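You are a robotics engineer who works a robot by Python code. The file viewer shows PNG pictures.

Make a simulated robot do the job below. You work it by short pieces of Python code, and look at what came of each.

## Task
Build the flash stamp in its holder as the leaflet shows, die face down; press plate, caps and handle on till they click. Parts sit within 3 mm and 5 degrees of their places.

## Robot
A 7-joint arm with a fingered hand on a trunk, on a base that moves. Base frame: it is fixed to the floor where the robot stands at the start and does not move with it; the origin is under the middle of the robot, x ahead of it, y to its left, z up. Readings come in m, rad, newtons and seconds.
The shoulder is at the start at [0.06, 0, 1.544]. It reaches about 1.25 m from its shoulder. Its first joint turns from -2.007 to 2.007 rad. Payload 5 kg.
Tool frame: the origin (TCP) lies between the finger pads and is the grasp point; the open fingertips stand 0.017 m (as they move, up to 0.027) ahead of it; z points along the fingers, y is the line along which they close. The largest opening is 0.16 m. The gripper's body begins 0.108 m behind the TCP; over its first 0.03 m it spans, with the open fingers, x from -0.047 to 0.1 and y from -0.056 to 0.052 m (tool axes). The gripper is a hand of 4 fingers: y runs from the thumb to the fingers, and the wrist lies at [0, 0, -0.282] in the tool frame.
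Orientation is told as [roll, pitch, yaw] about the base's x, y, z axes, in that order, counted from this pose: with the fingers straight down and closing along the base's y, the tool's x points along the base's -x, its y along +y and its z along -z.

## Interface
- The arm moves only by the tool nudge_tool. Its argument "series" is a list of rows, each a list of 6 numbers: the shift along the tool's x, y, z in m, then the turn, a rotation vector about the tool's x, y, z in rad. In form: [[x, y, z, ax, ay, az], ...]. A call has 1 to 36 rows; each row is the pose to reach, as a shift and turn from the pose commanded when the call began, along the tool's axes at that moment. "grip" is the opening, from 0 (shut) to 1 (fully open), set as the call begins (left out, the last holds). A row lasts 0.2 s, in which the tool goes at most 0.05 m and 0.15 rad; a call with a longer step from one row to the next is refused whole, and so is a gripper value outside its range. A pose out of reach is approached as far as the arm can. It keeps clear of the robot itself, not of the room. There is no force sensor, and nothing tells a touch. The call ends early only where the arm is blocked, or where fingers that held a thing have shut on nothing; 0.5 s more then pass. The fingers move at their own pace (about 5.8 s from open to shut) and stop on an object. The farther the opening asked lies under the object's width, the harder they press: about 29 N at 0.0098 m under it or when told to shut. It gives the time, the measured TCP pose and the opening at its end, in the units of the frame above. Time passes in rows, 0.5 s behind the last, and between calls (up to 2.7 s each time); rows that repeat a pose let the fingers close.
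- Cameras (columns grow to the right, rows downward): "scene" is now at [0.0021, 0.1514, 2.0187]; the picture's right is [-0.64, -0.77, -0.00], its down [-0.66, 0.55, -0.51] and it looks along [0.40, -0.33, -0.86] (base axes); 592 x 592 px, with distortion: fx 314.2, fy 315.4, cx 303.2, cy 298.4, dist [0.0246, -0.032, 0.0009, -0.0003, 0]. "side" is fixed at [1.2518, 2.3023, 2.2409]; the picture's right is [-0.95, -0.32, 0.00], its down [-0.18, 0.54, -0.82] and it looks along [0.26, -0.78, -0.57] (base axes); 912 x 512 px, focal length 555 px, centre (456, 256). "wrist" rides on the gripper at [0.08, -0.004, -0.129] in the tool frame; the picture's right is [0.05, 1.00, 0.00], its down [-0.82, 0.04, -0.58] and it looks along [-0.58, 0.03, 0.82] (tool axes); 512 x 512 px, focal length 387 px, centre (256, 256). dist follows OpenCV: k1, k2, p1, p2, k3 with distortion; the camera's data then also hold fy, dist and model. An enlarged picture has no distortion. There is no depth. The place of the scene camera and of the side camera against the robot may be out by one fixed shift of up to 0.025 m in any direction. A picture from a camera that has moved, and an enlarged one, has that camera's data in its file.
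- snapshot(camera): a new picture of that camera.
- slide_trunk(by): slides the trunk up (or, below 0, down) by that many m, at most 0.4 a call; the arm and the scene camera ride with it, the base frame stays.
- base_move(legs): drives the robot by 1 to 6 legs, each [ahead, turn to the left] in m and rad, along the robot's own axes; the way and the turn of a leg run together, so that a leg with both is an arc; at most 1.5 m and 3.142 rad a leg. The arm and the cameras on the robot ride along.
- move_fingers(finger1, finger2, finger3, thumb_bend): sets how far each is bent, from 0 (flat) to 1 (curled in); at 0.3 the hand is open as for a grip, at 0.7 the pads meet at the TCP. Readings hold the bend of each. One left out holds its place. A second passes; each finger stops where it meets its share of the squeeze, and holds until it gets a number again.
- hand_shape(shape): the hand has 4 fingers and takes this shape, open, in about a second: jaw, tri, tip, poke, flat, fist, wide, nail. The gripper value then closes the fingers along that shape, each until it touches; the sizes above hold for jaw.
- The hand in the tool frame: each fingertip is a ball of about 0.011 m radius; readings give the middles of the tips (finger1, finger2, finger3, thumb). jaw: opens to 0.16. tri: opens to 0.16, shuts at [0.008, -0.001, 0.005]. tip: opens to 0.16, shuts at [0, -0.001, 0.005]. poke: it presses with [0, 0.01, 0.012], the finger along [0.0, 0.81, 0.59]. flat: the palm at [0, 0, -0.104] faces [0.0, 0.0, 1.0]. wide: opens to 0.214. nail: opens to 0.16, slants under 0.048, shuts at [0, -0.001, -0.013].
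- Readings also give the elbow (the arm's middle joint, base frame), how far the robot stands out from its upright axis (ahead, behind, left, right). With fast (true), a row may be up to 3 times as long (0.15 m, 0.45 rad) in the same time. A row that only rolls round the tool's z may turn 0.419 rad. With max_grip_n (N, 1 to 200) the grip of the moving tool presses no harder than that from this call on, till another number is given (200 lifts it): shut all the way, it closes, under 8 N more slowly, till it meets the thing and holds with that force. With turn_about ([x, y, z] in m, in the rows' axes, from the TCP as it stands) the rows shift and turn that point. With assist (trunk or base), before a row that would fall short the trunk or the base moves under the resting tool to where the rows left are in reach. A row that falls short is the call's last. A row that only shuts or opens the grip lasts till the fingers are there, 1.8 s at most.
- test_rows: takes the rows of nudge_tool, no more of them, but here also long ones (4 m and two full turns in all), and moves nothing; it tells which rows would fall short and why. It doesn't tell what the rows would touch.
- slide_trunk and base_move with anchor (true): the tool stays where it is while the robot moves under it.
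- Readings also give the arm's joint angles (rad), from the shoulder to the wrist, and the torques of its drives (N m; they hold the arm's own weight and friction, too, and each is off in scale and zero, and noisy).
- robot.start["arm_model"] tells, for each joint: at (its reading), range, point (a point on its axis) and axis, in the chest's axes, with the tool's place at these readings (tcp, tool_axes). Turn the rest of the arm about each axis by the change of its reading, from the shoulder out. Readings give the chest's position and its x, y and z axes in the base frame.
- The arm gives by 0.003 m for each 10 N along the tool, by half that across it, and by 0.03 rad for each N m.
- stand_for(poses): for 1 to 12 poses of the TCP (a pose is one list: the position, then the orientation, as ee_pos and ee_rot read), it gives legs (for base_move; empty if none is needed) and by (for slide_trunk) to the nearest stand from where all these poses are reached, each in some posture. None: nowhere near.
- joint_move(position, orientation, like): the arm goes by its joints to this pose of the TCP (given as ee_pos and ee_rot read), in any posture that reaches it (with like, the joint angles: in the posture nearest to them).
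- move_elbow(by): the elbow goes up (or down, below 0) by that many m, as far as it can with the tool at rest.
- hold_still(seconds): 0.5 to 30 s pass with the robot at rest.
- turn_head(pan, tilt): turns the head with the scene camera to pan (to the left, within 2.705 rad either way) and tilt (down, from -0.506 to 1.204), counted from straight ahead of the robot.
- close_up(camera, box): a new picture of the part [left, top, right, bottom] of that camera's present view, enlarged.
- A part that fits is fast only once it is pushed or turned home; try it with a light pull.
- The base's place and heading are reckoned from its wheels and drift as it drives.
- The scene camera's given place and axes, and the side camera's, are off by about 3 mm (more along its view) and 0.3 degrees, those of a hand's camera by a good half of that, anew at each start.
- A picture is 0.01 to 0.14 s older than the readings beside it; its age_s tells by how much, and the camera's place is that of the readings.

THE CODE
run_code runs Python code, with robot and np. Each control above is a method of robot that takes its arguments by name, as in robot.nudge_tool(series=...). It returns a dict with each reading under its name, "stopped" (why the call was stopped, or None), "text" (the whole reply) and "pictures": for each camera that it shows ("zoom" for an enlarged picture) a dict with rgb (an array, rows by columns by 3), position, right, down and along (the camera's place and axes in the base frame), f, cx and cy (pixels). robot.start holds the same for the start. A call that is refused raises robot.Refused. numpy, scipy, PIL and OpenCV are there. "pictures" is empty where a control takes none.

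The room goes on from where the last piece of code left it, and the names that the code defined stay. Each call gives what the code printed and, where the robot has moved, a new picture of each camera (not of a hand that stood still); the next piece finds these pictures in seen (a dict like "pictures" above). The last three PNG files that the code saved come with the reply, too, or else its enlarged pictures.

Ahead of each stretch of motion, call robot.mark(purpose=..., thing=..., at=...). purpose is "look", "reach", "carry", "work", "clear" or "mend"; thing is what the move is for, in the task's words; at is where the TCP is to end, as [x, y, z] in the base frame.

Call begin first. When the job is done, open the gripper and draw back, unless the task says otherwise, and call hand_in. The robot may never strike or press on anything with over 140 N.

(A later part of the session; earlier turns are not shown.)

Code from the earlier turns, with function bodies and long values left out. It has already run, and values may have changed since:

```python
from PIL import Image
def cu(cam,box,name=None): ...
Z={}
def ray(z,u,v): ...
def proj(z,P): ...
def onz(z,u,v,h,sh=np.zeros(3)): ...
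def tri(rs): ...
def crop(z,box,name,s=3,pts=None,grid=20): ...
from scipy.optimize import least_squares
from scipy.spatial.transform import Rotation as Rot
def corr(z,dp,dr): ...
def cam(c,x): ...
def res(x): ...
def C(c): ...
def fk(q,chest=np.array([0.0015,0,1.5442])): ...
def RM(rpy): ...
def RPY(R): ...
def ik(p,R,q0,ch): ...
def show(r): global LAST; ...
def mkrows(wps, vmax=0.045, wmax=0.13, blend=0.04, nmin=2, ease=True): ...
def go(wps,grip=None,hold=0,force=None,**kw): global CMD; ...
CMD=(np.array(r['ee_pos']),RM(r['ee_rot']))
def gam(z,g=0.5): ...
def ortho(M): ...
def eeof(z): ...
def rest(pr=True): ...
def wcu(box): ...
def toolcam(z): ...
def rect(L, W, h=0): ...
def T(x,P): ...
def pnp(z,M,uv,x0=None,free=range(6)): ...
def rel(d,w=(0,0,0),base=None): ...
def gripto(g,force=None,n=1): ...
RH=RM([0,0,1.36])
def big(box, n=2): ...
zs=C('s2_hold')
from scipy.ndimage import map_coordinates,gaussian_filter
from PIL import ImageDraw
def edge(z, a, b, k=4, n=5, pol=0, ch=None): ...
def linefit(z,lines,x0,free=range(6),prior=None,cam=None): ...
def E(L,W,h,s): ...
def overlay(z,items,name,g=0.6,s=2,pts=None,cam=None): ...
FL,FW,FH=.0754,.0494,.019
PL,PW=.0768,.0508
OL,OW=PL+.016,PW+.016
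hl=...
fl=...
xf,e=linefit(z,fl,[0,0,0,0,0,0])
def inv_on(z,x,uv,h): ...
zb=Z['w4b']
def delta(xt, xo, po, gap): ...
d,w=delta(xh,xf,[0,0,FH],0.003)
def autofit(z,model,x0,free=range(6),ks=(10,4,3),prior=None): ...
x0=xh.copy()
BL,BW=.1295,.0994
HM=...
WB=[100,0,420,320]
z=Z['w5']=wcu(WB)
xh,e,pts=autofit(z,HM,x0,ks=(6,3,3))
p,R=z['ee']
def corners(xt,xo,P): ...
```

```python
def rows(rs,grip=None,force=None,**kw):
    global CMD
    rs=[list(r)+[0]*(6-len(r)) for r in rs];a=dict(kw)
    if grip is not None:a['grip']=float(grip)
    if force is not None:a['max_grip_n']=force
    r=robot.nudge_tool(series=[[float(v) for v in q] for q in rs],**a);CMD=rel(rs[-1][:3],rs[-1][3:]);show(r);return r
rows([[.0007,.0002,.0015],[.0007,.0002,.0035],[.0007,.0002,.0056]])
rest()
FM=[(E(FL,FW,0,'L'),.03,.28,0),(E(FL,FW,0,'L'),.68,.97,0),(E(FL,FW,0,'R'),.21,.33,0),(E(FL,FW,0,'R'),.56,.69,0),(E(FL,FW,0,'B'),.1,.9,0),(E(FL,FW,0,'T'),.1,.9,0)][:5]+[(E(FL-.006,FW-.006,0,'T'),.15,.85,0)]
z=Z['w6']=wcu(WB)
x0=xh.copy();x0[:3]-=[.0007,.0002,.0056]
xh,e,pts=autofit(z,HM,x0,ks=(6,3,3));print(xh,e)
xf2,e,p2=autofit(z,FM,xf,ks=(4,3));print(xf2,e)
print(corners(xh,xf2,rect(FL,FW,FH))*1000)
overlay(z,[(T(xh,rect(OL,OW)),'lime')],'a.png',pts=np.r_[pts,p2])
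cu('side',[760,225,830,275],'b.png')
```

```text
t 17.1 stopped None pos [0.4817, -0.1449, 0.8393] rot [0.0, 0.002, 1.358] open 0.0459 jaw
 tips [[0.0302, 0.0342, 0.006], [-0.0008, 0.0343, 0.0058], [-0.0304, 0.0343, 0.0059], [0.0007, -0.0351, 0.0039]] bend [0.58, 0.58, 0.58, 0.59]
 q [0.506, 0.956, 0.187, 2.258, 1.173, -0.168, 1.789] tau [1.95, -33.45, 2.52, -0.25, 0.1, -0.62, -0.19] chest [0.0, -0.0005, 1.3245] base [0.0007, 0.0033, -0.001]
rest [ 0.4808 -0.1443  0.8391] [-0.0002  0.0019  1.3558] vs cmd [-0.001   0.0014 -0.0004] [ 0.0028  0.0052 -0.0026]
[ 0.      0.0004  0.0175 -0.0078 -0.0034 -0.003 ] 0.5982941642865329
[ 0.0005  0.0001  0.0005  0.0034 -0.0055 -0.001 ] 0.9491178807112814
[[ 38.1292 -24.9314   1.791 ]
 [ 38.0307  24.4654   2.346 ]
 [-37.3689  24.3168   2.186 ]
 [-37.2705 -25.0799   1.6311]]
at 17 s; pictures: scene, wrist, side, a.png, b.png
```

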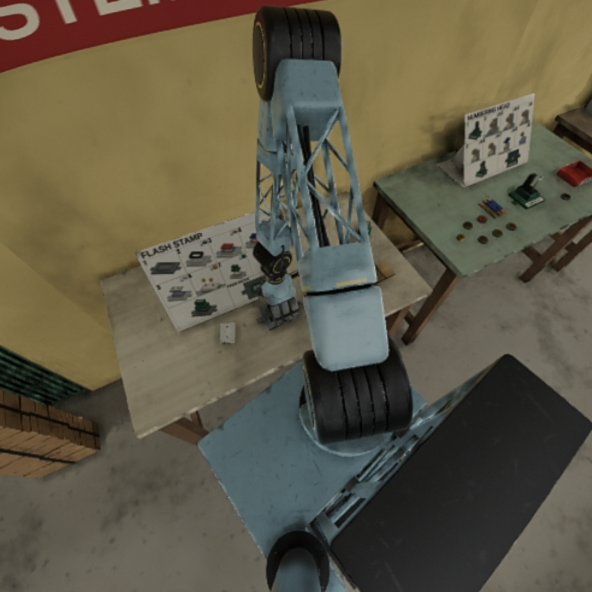

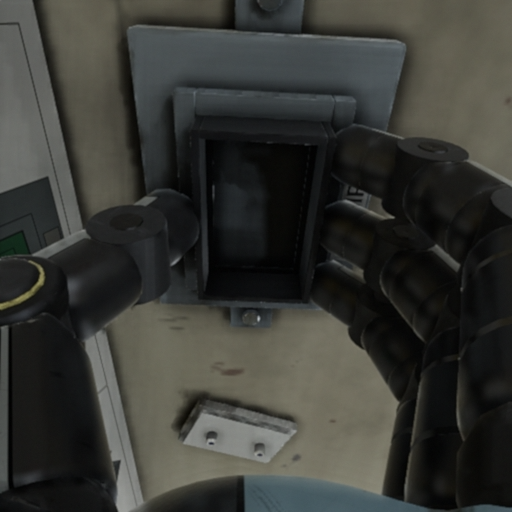

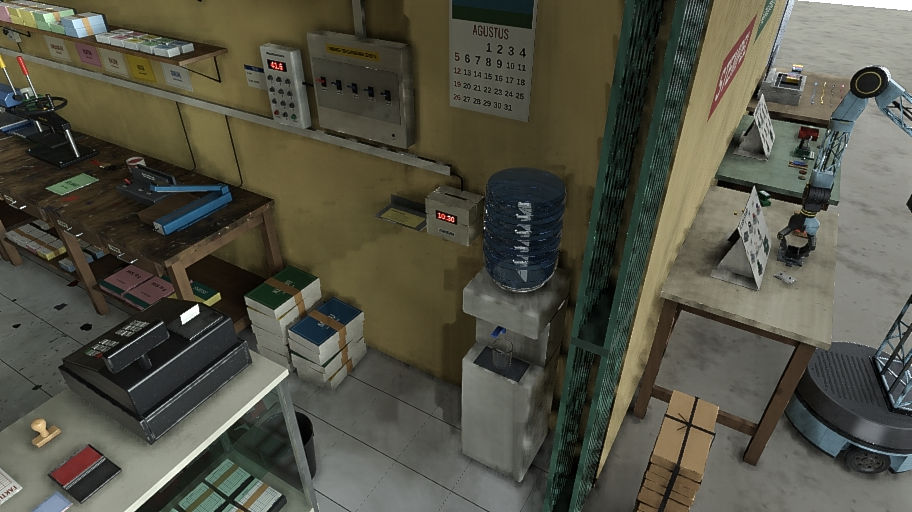

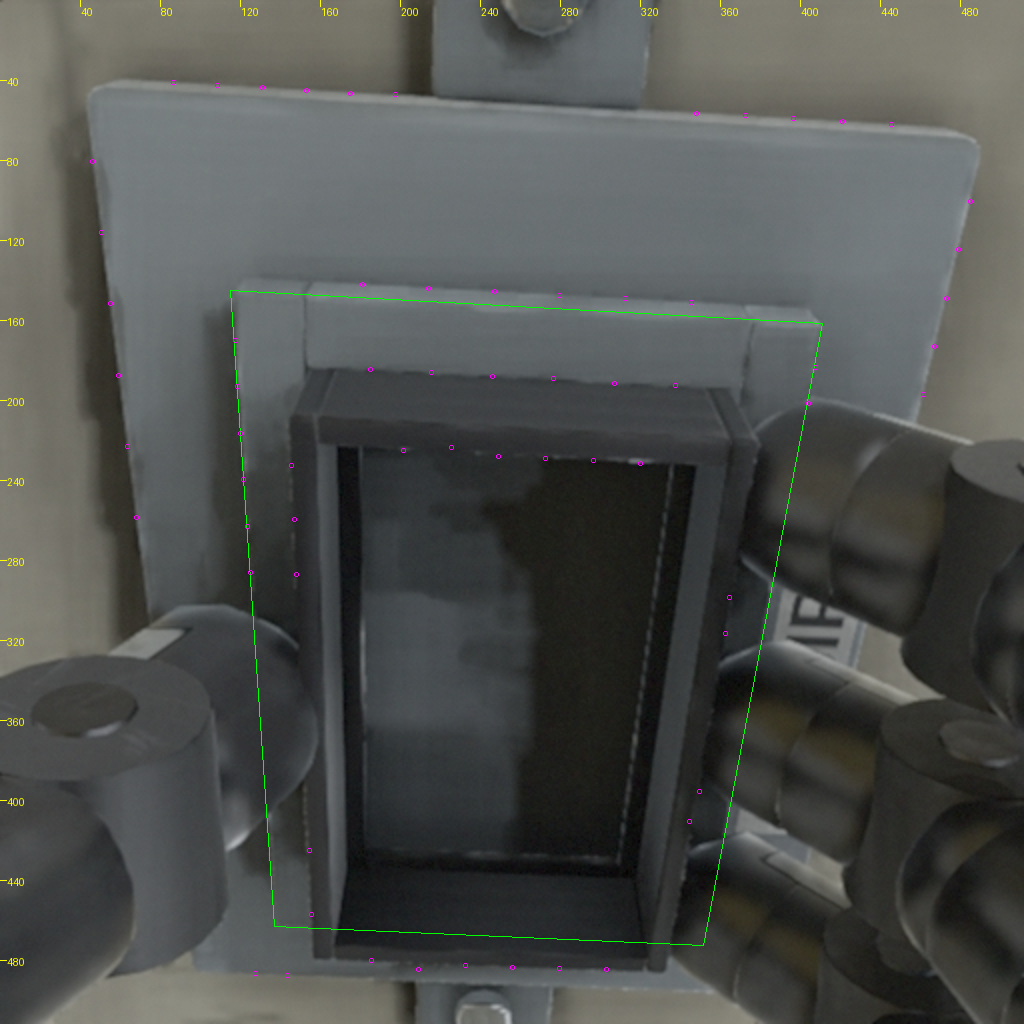

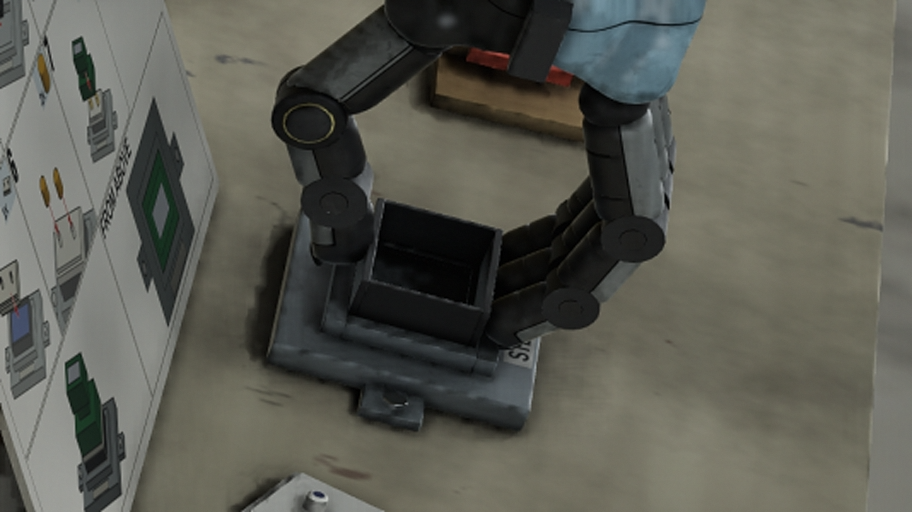

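```python
robot.mark(purpose='clear',thing='frame',at=CMD[0].tolist())
gripto(0.375)
z=Z['w7']=wcu(WB)
xh,e,pts=autofit(z,HM,xh,ks=(4,3,3));print(xh,e)
x0=xh.copy();x0[2]-=.011
FM2=[(E(FL,FW,0,'L'),.03,.97,0),(E(FL,FW,0,'R'),.03,.97,0),(E(FL,FW,0,'B'),.1,.9,0),(E(FL-.006,FW-.006,0,'T'),.15,.85,0)]
xf2,e,p2=autofit(z,FM2,x0,free=[0,1,2,5],ks=(5,3));print(xf2,e)
print(corners(xh,xf2,rect(FL,FW,0))*1000)
overlay(z,[(T(xh,rect(OL,OW)),'lime')],'a.png',pts=np.r_[pts,p2])
cu('side',[760,225,830,275],'b.png')
CH_frame=CMD
```

```text
t 18.4 stopped None pos [0.4819, -0.1449, 0.8392] rot [-0.001, 0.003, 1.358] open 0.0592 jaw
 tips [[0.0306, 0.04, 0.006], [-0.0006, 0.0414, 0.0062], [-0.0304, 0.0402, 0.0058], [0.0004, -0.0424, 0.0039]] bend [0.55, 0.55, 0.55, 0.55]
 q [0.508, 0.956, 0.188, 2.258, 1.171, -0.171, 1.791] tau [1.99, -33.82, 2.29, -1.58, 0.2, -0.42, -0.13] chest [0.0001, -0.0004, 1.3245] base [0.0007, 0.0033, -0.001]
[-0.      0.0005  0.0176 -0.0096 -0.004  -0.0031] 0.6138574910492268
[ 0.0006  0.0004  0.0059 -0.0096 -0.004  -0.0027] 0.7017066202463185
[[ 38.2838 -24.7116 -11.645 ]
 [ 38.2622  24.6884 -11.645 ]
 [-37.1378  24.6555 -11.6451]
 [-37.1162 -24.7445 -11.6452]]
at 18 s; pictures: scene, wrist, side, a.png, b.png
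```

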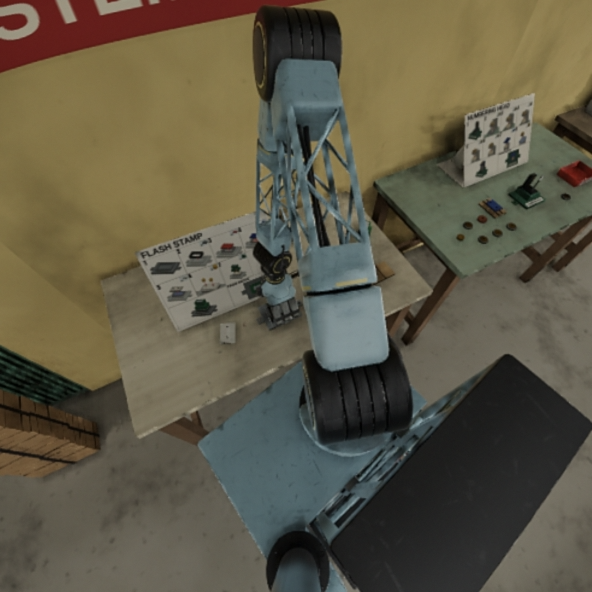

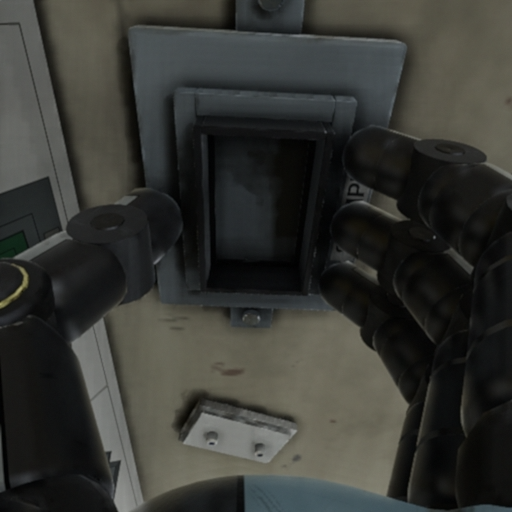

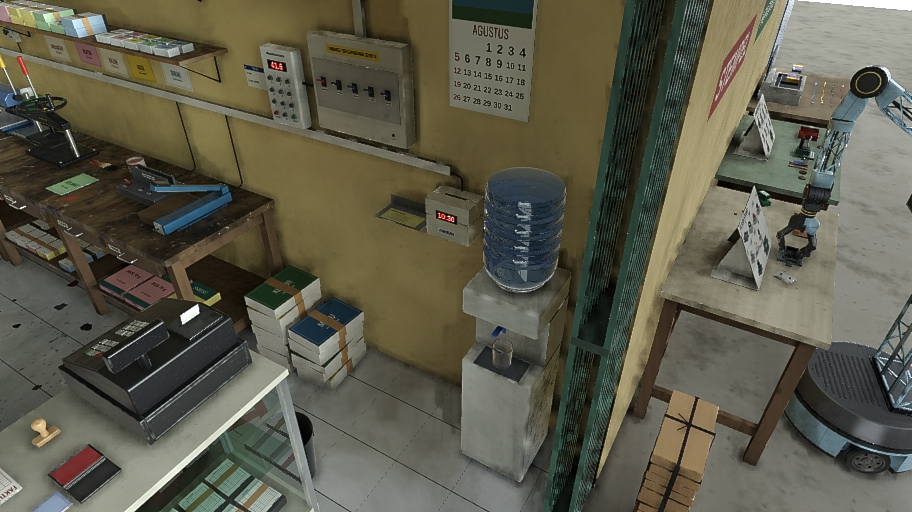

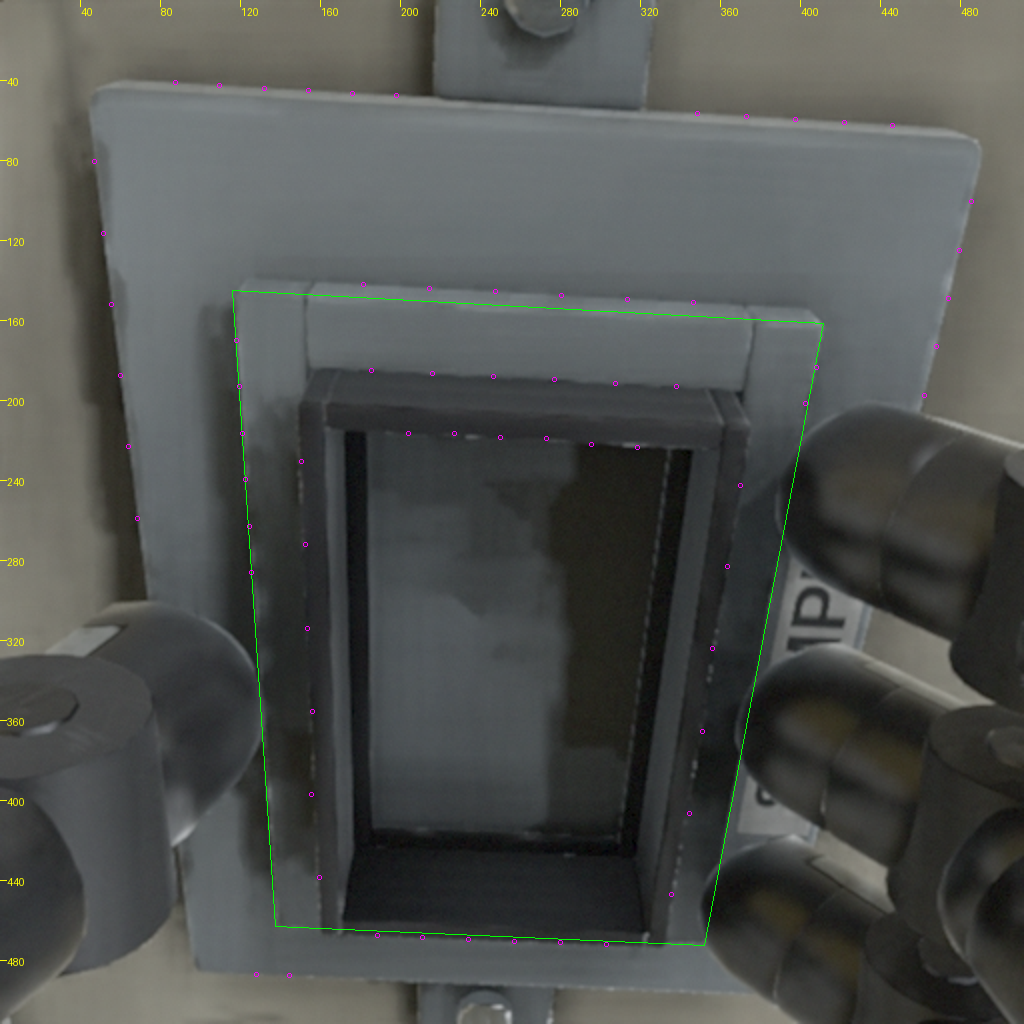

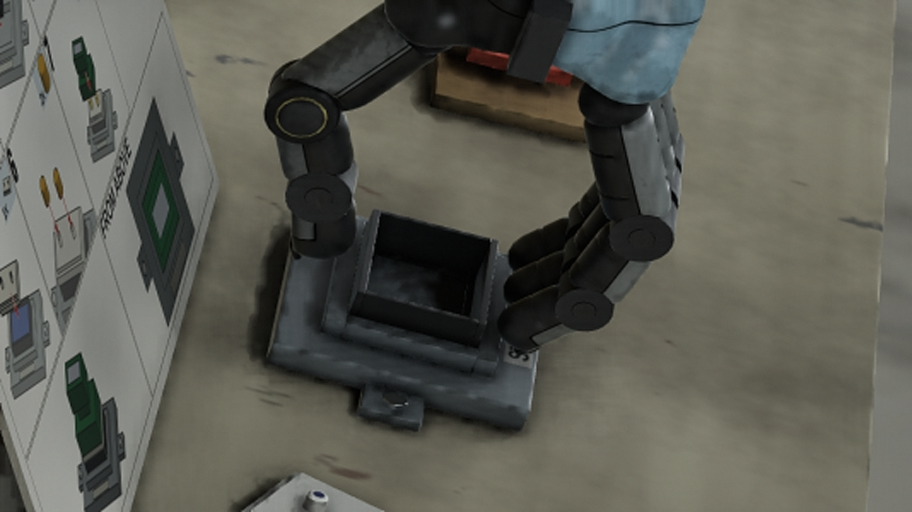

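```python
z=cu('scene',[255,285,305,335]);Image.fromarray(gam(z,0.6)['rgb']).save('a.png')
z=cu('side',[778,238,818,264]);Image.fromarray(gam(z,0.5)['rgb']).save('b.png')
z=cu('wrist',[100,170,200,270]);Image.fromarray(gam(z,0.5)['rgb']).save('c.png')
```

```text
at 18 s; pictures: a.png, b.png, c.png
```

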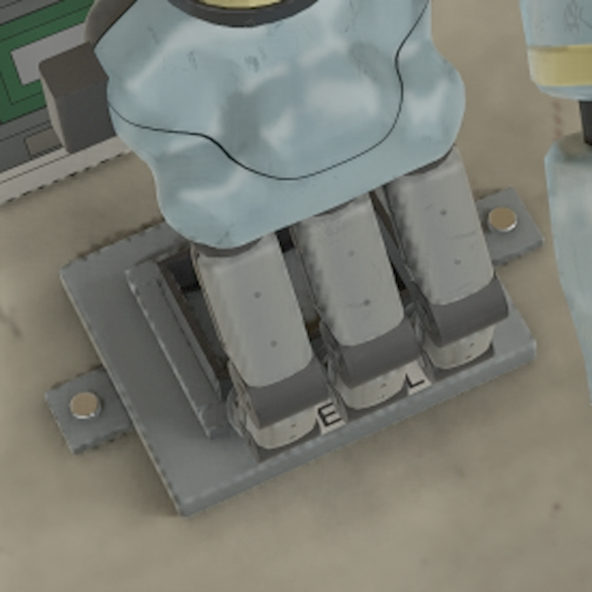

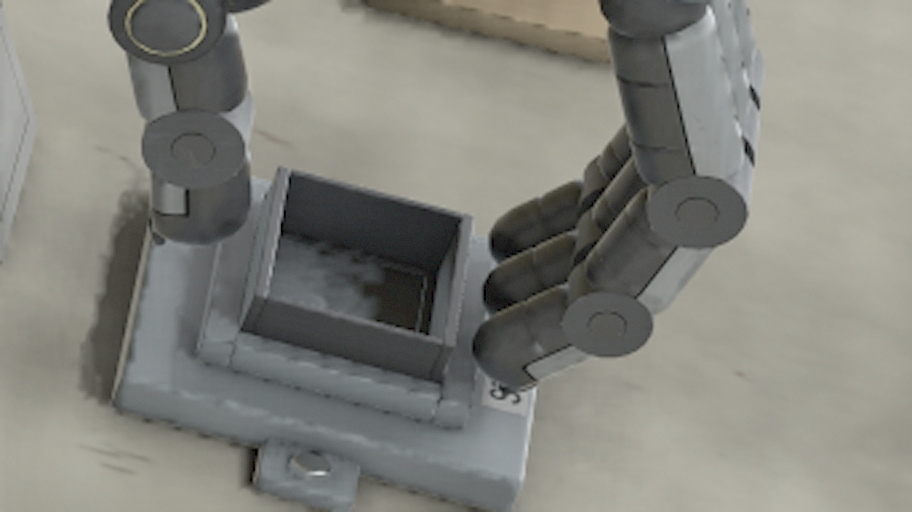

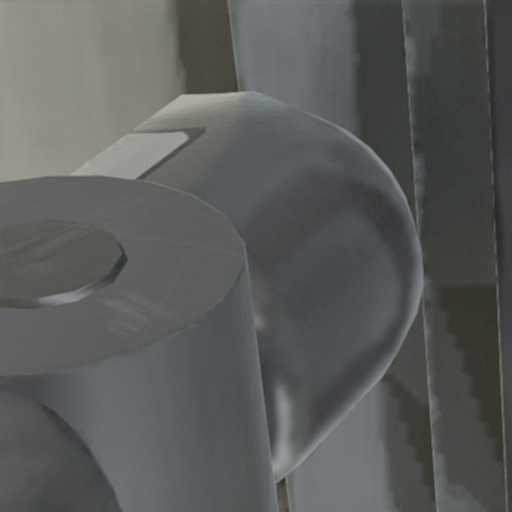

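```python
RD=RM([0,0,1.327]);p=CMD[0]
robot.mark(purpose='reach',thing='die',at=[0.400,-0.395,0.825])
go([([p[0],p[1],0.895],RH),([0.407,-0.372,0.895],RD),([0.400,-0.395,0.865],RD)],blend=0.04)
r=robot.hand_shape(shape='nail');show(r);print(r['text'])
rest()
z=Z['w8']=wcu([150,40,370,260]);overlay(z,[],'a.png',g=0.8)
```

```text
t 20.8 stopped None pos [0.4019, -0.3963, 0.8638] rot [0.002, 0.003, 1.329] open 0.0592 jaw
 tips [[0.0306, 0.04, 0.006], [-0.0006, 0.0414, 0.0062], [-0.0304, 0.0402, 0.0058], [0.0004, -0.0424, 0.0039]] bend [0.55, 0.55, 0.55, 0.55]
 q [0.609, 0.937, -0.281, 2.105, 1.093, 0.25, 1.524] tau [3.3, -35.63, -4.38, -3.56, 0.33, -0.44, 0.07] chest [0.0002, -0.0004, 1.3245] base [0.0007, 0.0033, -0.001]
 rows 9 err [ 0.0019 -0.0013 -0.0012] [-0.0024  0.0027  0.002 ]
t 21.7 stopped None pos [0.4021, -0.3964, 0.8636] rot [0.0, 0.005, 1.329] open 0.1596 nail
 tips [[0.0299, 0.1175, -0.0089], [0.0006, 0.0895, 0.0068], [-0.0298, 0.117, -0.0079], [0.0003, -0.0898, 0.0044]] bend [0.08, 0.31, 0.09, 0.31]
 q [0.611, 0.937, -0.278, 2.105, 1.096, 0.248, 1.524] tau [2.4, -35.99, -3.39, -4.63, 0.07, -0.49, -0.14] chest [0.0001, -0.0005, 1.3245] base [0.0007, 0.0033, -0.001]
clock: 21.7
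ee_pos: [0.4021, -0.3964, 0.8636]
ee_rot: [0.0, 0.005, 1.329]
opening: 0.1596
shape: nail
bend: [0.08, 0.31, 0.09, 0.31]
fingertips: [[0.0299, 0.1175, -0.0089], [0.0006, 0.0895, 0.0068], [-0.0298, 0.117, -0.0079], [0.0003, -0.0898, 0.0044]]
joint angles: [0.611, 0.937, -0.278, 2.105, 1.096, 0.248, 1.524]
joint torques: [2.4, -35.99, -3.39, -4.63, 0.07, -0.49, -0.14]
elbow: [0.4033, -0.2564, 1.5827]
trunk travel left (down, up): [-0.679, 0.311]
robot x, y, heading: [0.0007, 0.0033, -0.001]
stands out: [0.508, 0.31, 0.35, 0.502]
chest position: [0.0001, -0.0005, 1.3245]
chest axes: [[1.0, 0.0, -0.0001], [0.0, 1.0, 0.0001], [0.0001, -0.0001, 1.0]]
head pan, tilt: [-0.691, 1.03]
rest [ 0.4    -0.3973  0.8623] [-0.0005  0.0032  1.3264] vs cmd [-0.     -0.0023 -0.0027] [-0.0033  0.0003 -0.0006]
at 22 s; pictures: scene, wrist, side, a.png
```

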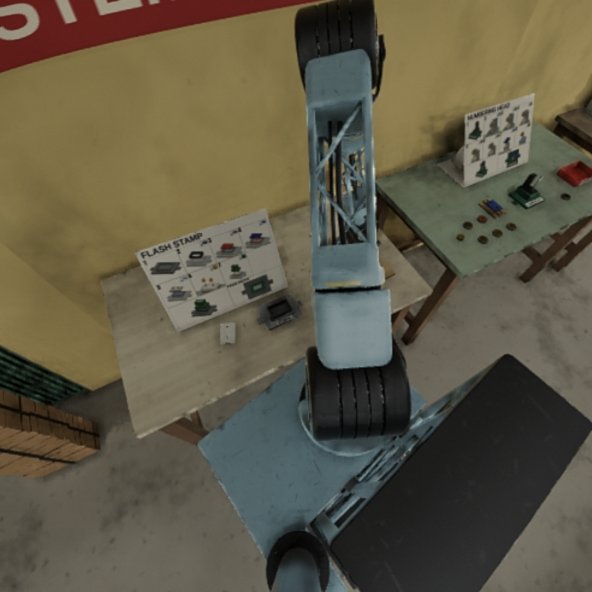

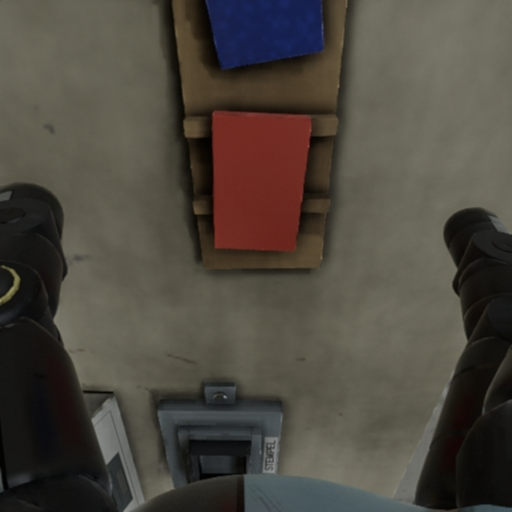

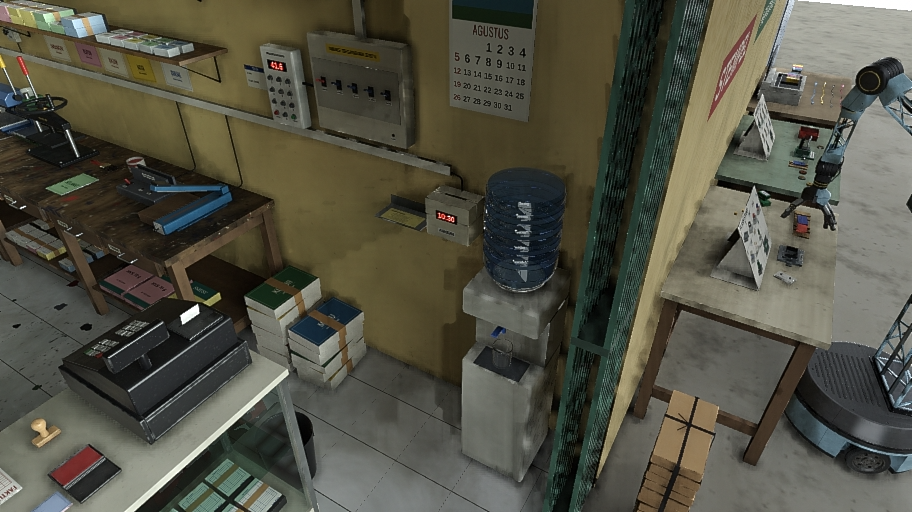

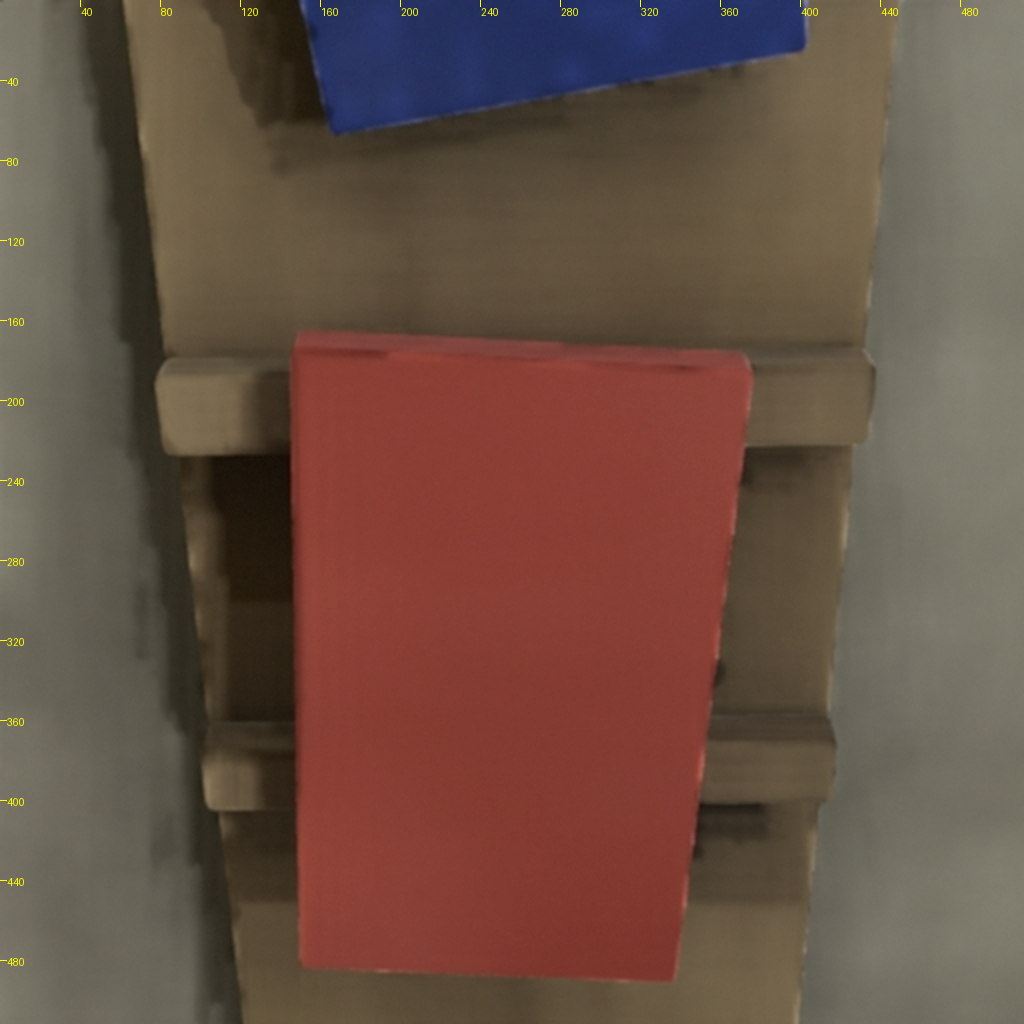

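```python
redch=lambda im:(im[...,0]-im[...,1])/(im.sum(2)+20)*30
bluech=lambda im:(im[...,2]-im[...,0])/(im.sum(2)+20)*30
zs=C('s2_right')
def quad(z,uv,ch,k=3,pol=-1):
    # refine a clockwise quad's corners from its edges
    uv=np.array(uv,float);Ls=[]
    for i in range(4):
        a,b=uv[i],uv[(i+1)%4];P=edge(z,a+(b-a)*.1,a+(b-a)*.9,k=k,pol=pol,ch=ch);c=P.mean(0);d=np.linalg.svd(P-c)[2][0];Ls.append(np.cross(np.r_[c,1],np.r_[c+d,1]))
    out=[np.cross(Ls[i-1],Ls[i]) for i in range(4)];return np.array([o[:2]/o[2] for o in out])
Q=np.array([onz(C('s_right'),u,v,.822) for u,v in[(274.5,495),(357,460),(385.5,506),(302.5,542)]]);print(np.linalg.norm(Q-np.roll(Q,1,0),axis=1))
z=Z['w8'];uv=[(144.5,175),(377,187),(337,490.5),(149.5,483.5)]
for L,W in((.068,.042),(.0684,.0424),(.069,.043)):
    x,e=pnp(z,rect(L,W),uv);print(L,W,x,e,z['ee'][0]+z['ee'][1]@x[:3])
DL,DW=.068,.042
for H in(.005,.006,.007,.008): print(H,pnp(z,np.r_[rect(DL,DW),rect(DL,DW,H)[:2]],uv+[(148,165),(372.5,176)]))
xd,e=pnp(z,rect(DL,DW),uv)
print('rails',inv_on(z,xd,[(80,184),(82,227),(437,182),(434,222),(102,376),(104,405),(418,370),(416,400)],.0065))
```

```text
[0.0426 0.0689 0.0425 0.0687]
0.068 0.042 [-0.0004  0.0004  0.0372  0.0027  0.0267 -0.0044] 0.3473612096695817 [ 0.3997 -0.397   0.825 ]
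0.0684 0.0424 [-0.0011  0.0004  0.0387  0.0031  0.0212 -0.0042] 0.2659679760569461 [ 0.3998 -0.3963  0.8236]
0.069 0.043 [-0.0021  0.0005  0.0409  0.0037  0.013  -0.004 ] 0.16349057352951693 [ 0.4    -0.3953  0.8213]
0.005 (array([-0.0004,  0.0004,  0.0376,  0.0045,  0.0177, -0.0043]), np.float64(0.8420489560647041))
0.006 (array([-0.0005,  0.0004,  0.0376,  0.0038,  0.0217, -0.0044]), np.float64(0.4146322029620239))
0.007 (array([-0.0006,  0.0004,  0.0376,  0.0028,  0.0242, -0.0044]), np.float64(0.4791507383390604))
0.008 (array([-0.0007,  0.0004,  0.0376,  0.0016,  0.0252, -0.0045]), np.float64(0.9462534556021504))
rails [[ 0.0298 -0.0337  0.0065]
 [ 0.0216 -0.0338  0.0065]
 [ 0.0334  0.0331  0.0065]
 [ 0.0259  0.0339  0.0065]
 [-0.0108 -0.0315  0.0065]
 [-0.018  -0.0314  0.0065]
 [-0.0061  0.036   0.0065]
 [-0.0134  0.0368  0.0065]]
at 22 s; pictures: none, as the robot has not moved
```

```python
DL,DW,DH=.0687,.0427,.0064
xd,e=pnp(z,rect(DL,DW),uv);print(xd)
robot.mark(purpose='reach',thing='die',at=[0.399,-0.394,0.82])
w=rel([xd[0],xd[1]+0.001,0.020],[0,0,xd[5]])
go([w],grip=0.31,nmin=18,ease=False)
rest()
z=Z['w9']=wcu([130,70,390,330]);overlay(z,[],'a.png',g=0.6,pts=proj(toolcam(z),z['tips']))
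z=cu('side',[780,200,830,240]);Image.fromarray(gam(z,0.5)['rgb']).save('b.png')
```

```text
[-0.0016  0.0005  0.0398  0.0034  0.0171 -0.0041]
t 25.7 stopped None pos [0.3984, -0.3928, 0.8444] rot [0.0, 0.005, 1.329] open 0.0494 nail
 tips [[0.0301, 0.1238, -0.0139], [0.0001, 0.0356, -0.0095], [-0.0295, 0.1211, -0.0115], [-0.0004, -0.0374, -0.012]] bend [0.02, 0.61, 0.03, 0.45]
 q [0.658, 0.965, -0.222, 2.1, 1.127, 0.197, 1.48] tau [1.64, -36.23, -3.02, -3.56, 0.22, -0.5, -0.03] chest [0.0001, -0.0006, 1.3244] base [0.0007, 0.0033, -0.001]
 rows 18 err [-0.0006  0.0003 -0.0006] [-0.0049  0.0012 -0.0021]
rest [ 0.3969 -0.3921  0.8437] [-0.0002  0.0035  1.3262] vs cmd [-0.002   0.001  -0.0013] [-0.0034  0.0007 -0.0049]
at 26 s; pictures: scene, wrist, side, a.png, b.png
```

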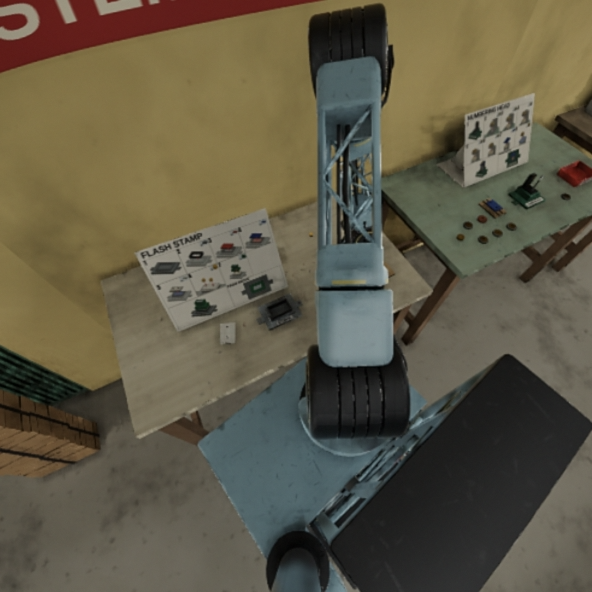

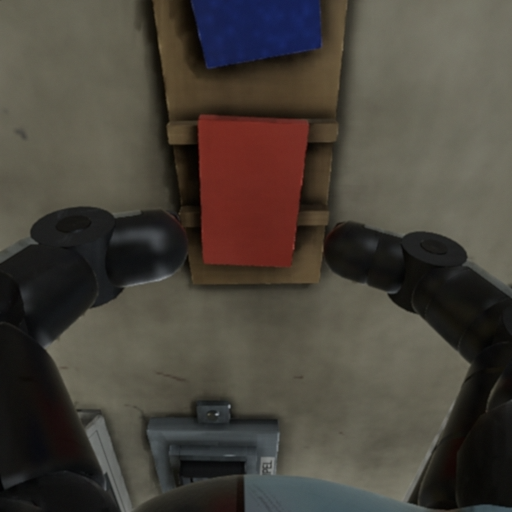

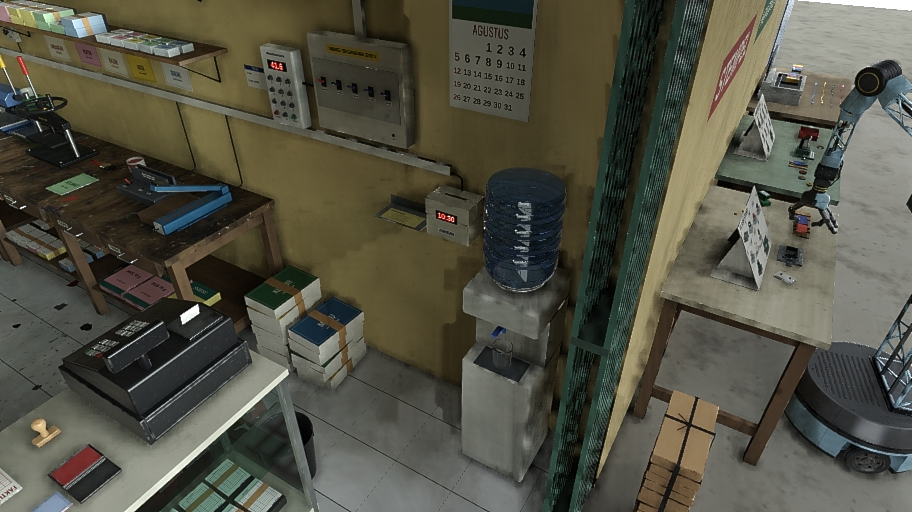

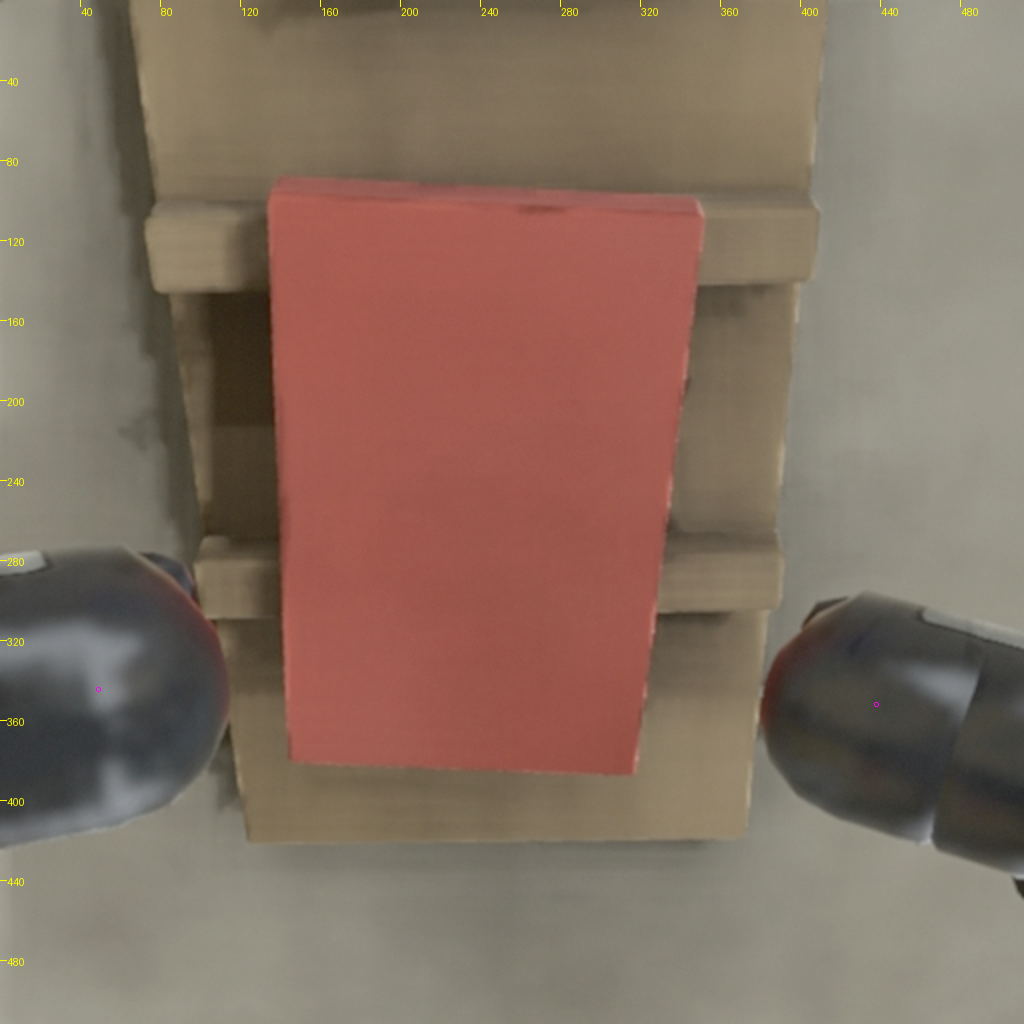

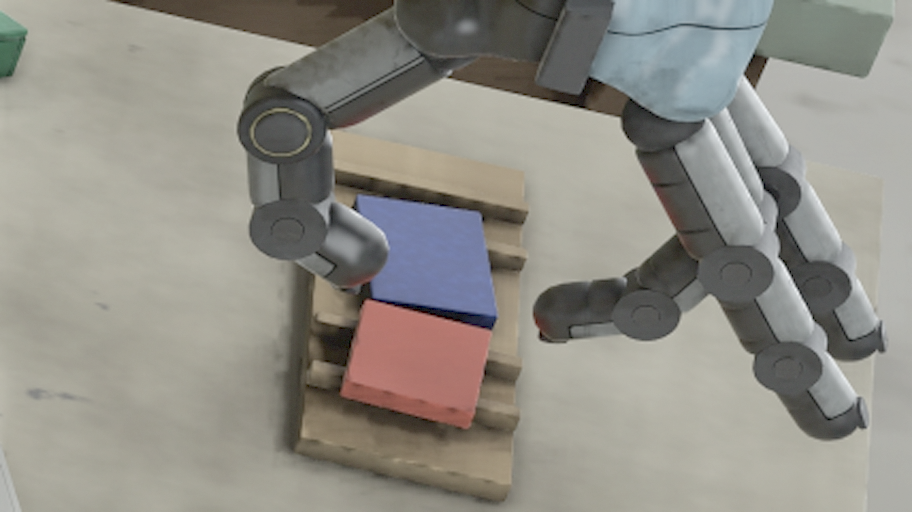

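```python
z=Z['w9t']=wcu([120,195,206,281]);overlay(z,[],'a.png',g=0.6,pts=proj(toolcam(z),z['tips']))
z=Z['w9f']=wcu([310,205,396,291]);overlay(z,[],'b.png',g=0.6,pts=proj(toolcam(z),z['tips']))
z=Z['side9']=cu('side',[782,212,822,234]);Image.fromarray(gam(z,0.6)['rgb']).save('c.png')
z=Z['w9'];uv=[(134,96.5),(352.3,107),(317.5,387),(145,381)]
xd,e=pnp(z,np.r_[rect(DL,DW),rect(DL,DW,DH)[:2]],uv+[(138.5,88),(348.5,99)]);print(xd,e)
```

```text
[ 0.0014 -0.0032  0.0222  0.0003 -0.0034 -0.006 ] 0.36899075095359746
at 26 s; pictures: a.png, b.png, c.png
```

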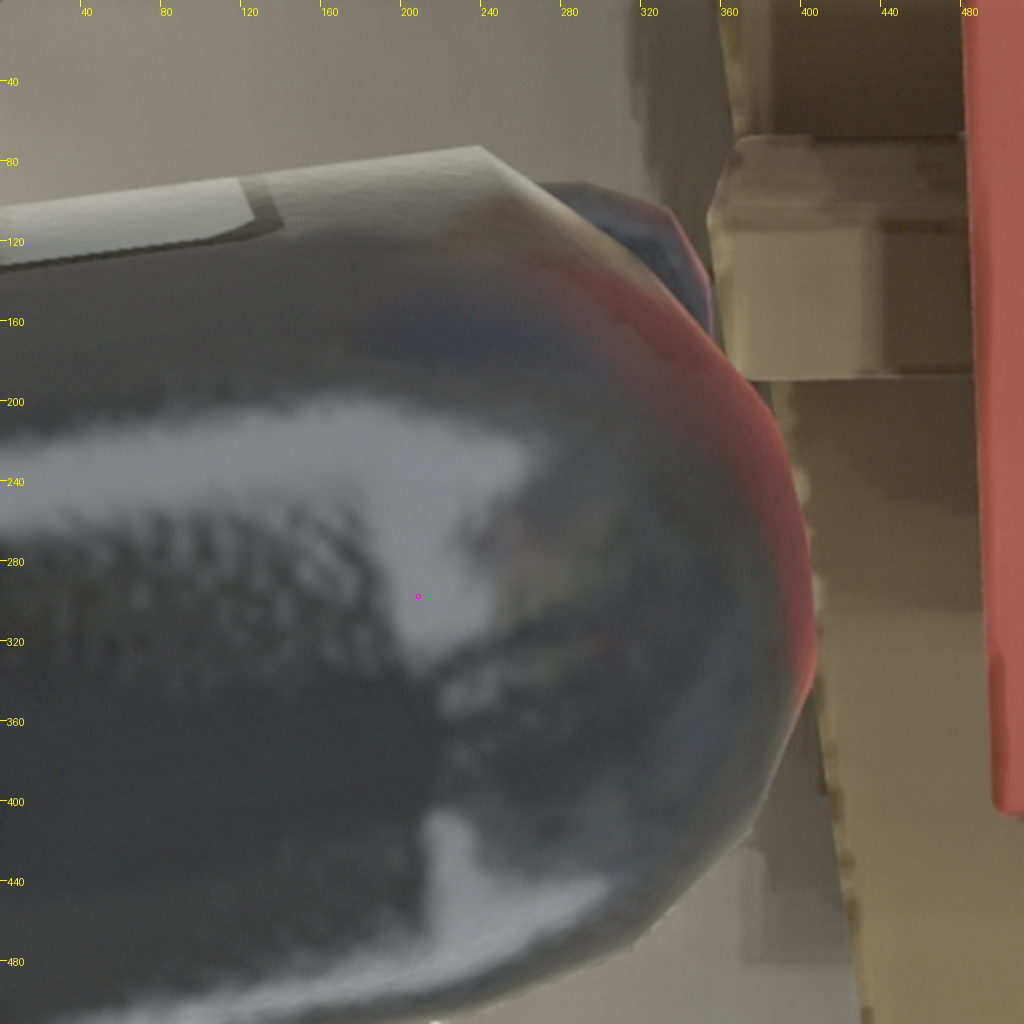

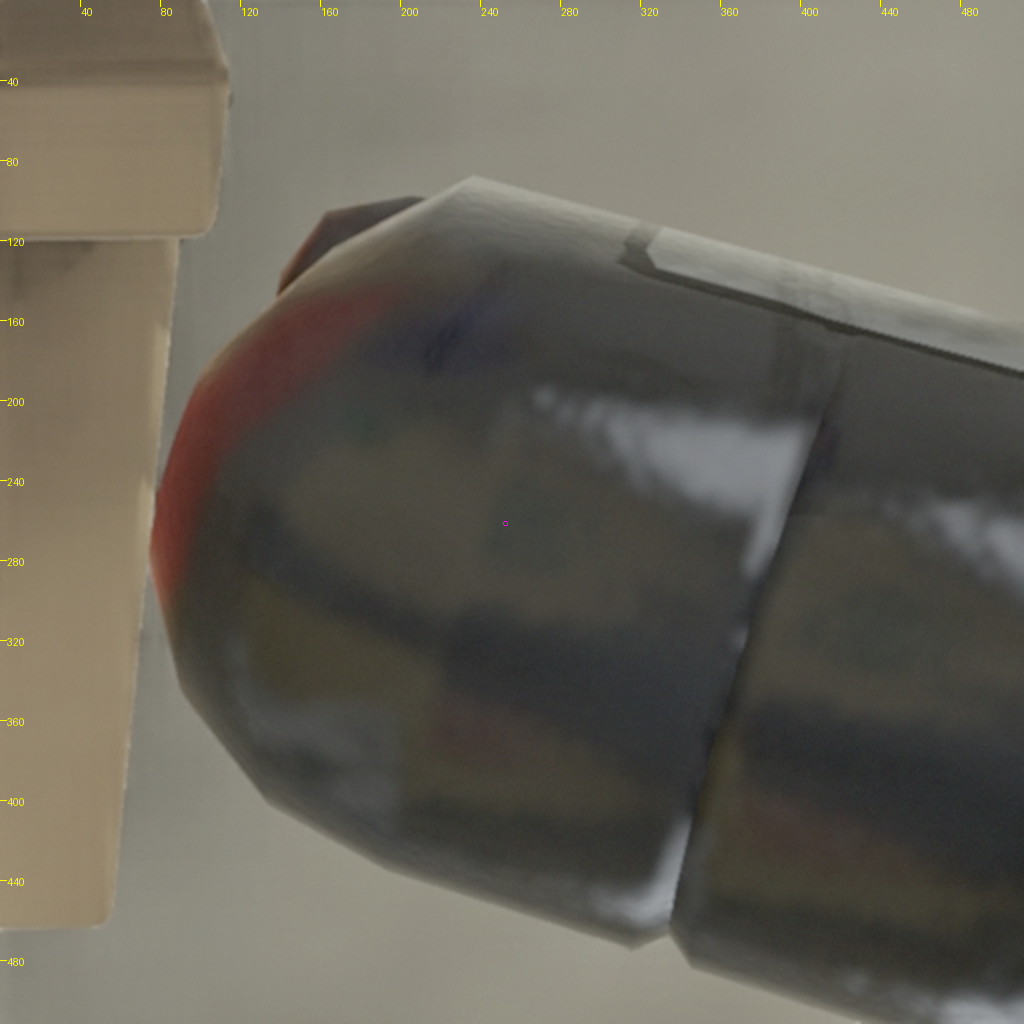

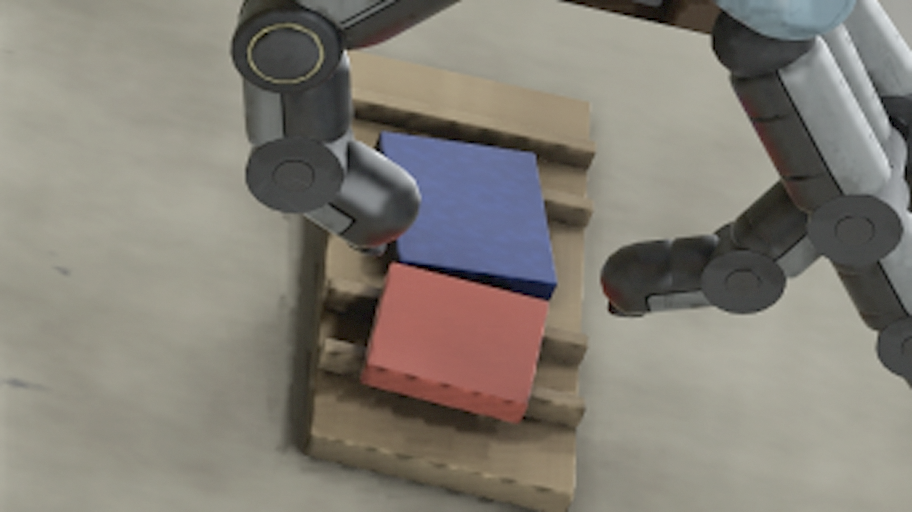

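```python
d=np.array([xd[0],xd[1]+0.001,0.015])
go([rel(d,[0,0,xd[5]])],grip=0.26,vmax=0.01)
rest()
DM=[(E(DL,DW,.0003,'L'),.03,.35,1,redch),(E(DL,DW,.0003,'R'),.03,.35,-1,redch),(E(DL,DW,.0003,'B'),.1,.9,1,redch),(E(DL,DW,DH-.0003,'T'),.1,.9,-1,redch),(E(DL,DW,.0003,'L'),.9,.98,1,redch),(E(DL,DW,.0003,'R'),.9,.98,-1,redch)]
z=Z['w10']=wcu([130,70,390,330]);x0=xd.copy();x0[:3]-=d
xd,e,pts=autofit(z,DM,x0,ks=(12,4,3));print(xd,e)
overlay(z,[(T(xd,rect(DL,DW)),'lime')],'a.png',g=0.6,pts=np.r_[pts,proj(toolcam(z),z['tips'])])
z=Z['side10']=cu('side',[782,212,822,234]);Image.fromarray(gam(z,0.6)['rgb']).save('b.png')
```

```text
t 27.0 stopped None pos [0.4018, -0.3927, 0.831] rot [-0.001, 0.005, 1.337] open 0.0405 nail
 tips [[0.0303, 0.1249, -0.0147], [0.0001, 0.031, -0.0109], [-0.0303, 0.1248, -0.0151], [0.0003, -0.0344, -0.0138]] bend [0.02, 0.64, 0.01, 0.5]
 q [0.677, 0.993, -0.195, 2.08, 1.136, 0.176, 1.461] tau [2.4, -36.04, -2.58, -3.83, 0.12, -0.48, -0.02] chest [0.0001, -0.0006, 1.3245] base [0.0007, 0.0033, -0.001]
 rows 4 err [0.0011 0.0023 0.001 ] [-0.0051  0.0002 -0.0001]
rest [ 0.4004 -0.3945  0.8304] [0.0008 0.0039 1.3351] vs cmd [-0.0003  0.0005  0.0004] [-0.0036  0.0017 -0.002 ]
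[ 0.0021 -0.0004  0.0058 -0.0028  0.0135  0.0025] 0.44049333683465597
at 27 s; pictures: scene, wrist, side, a.png, b.png
```

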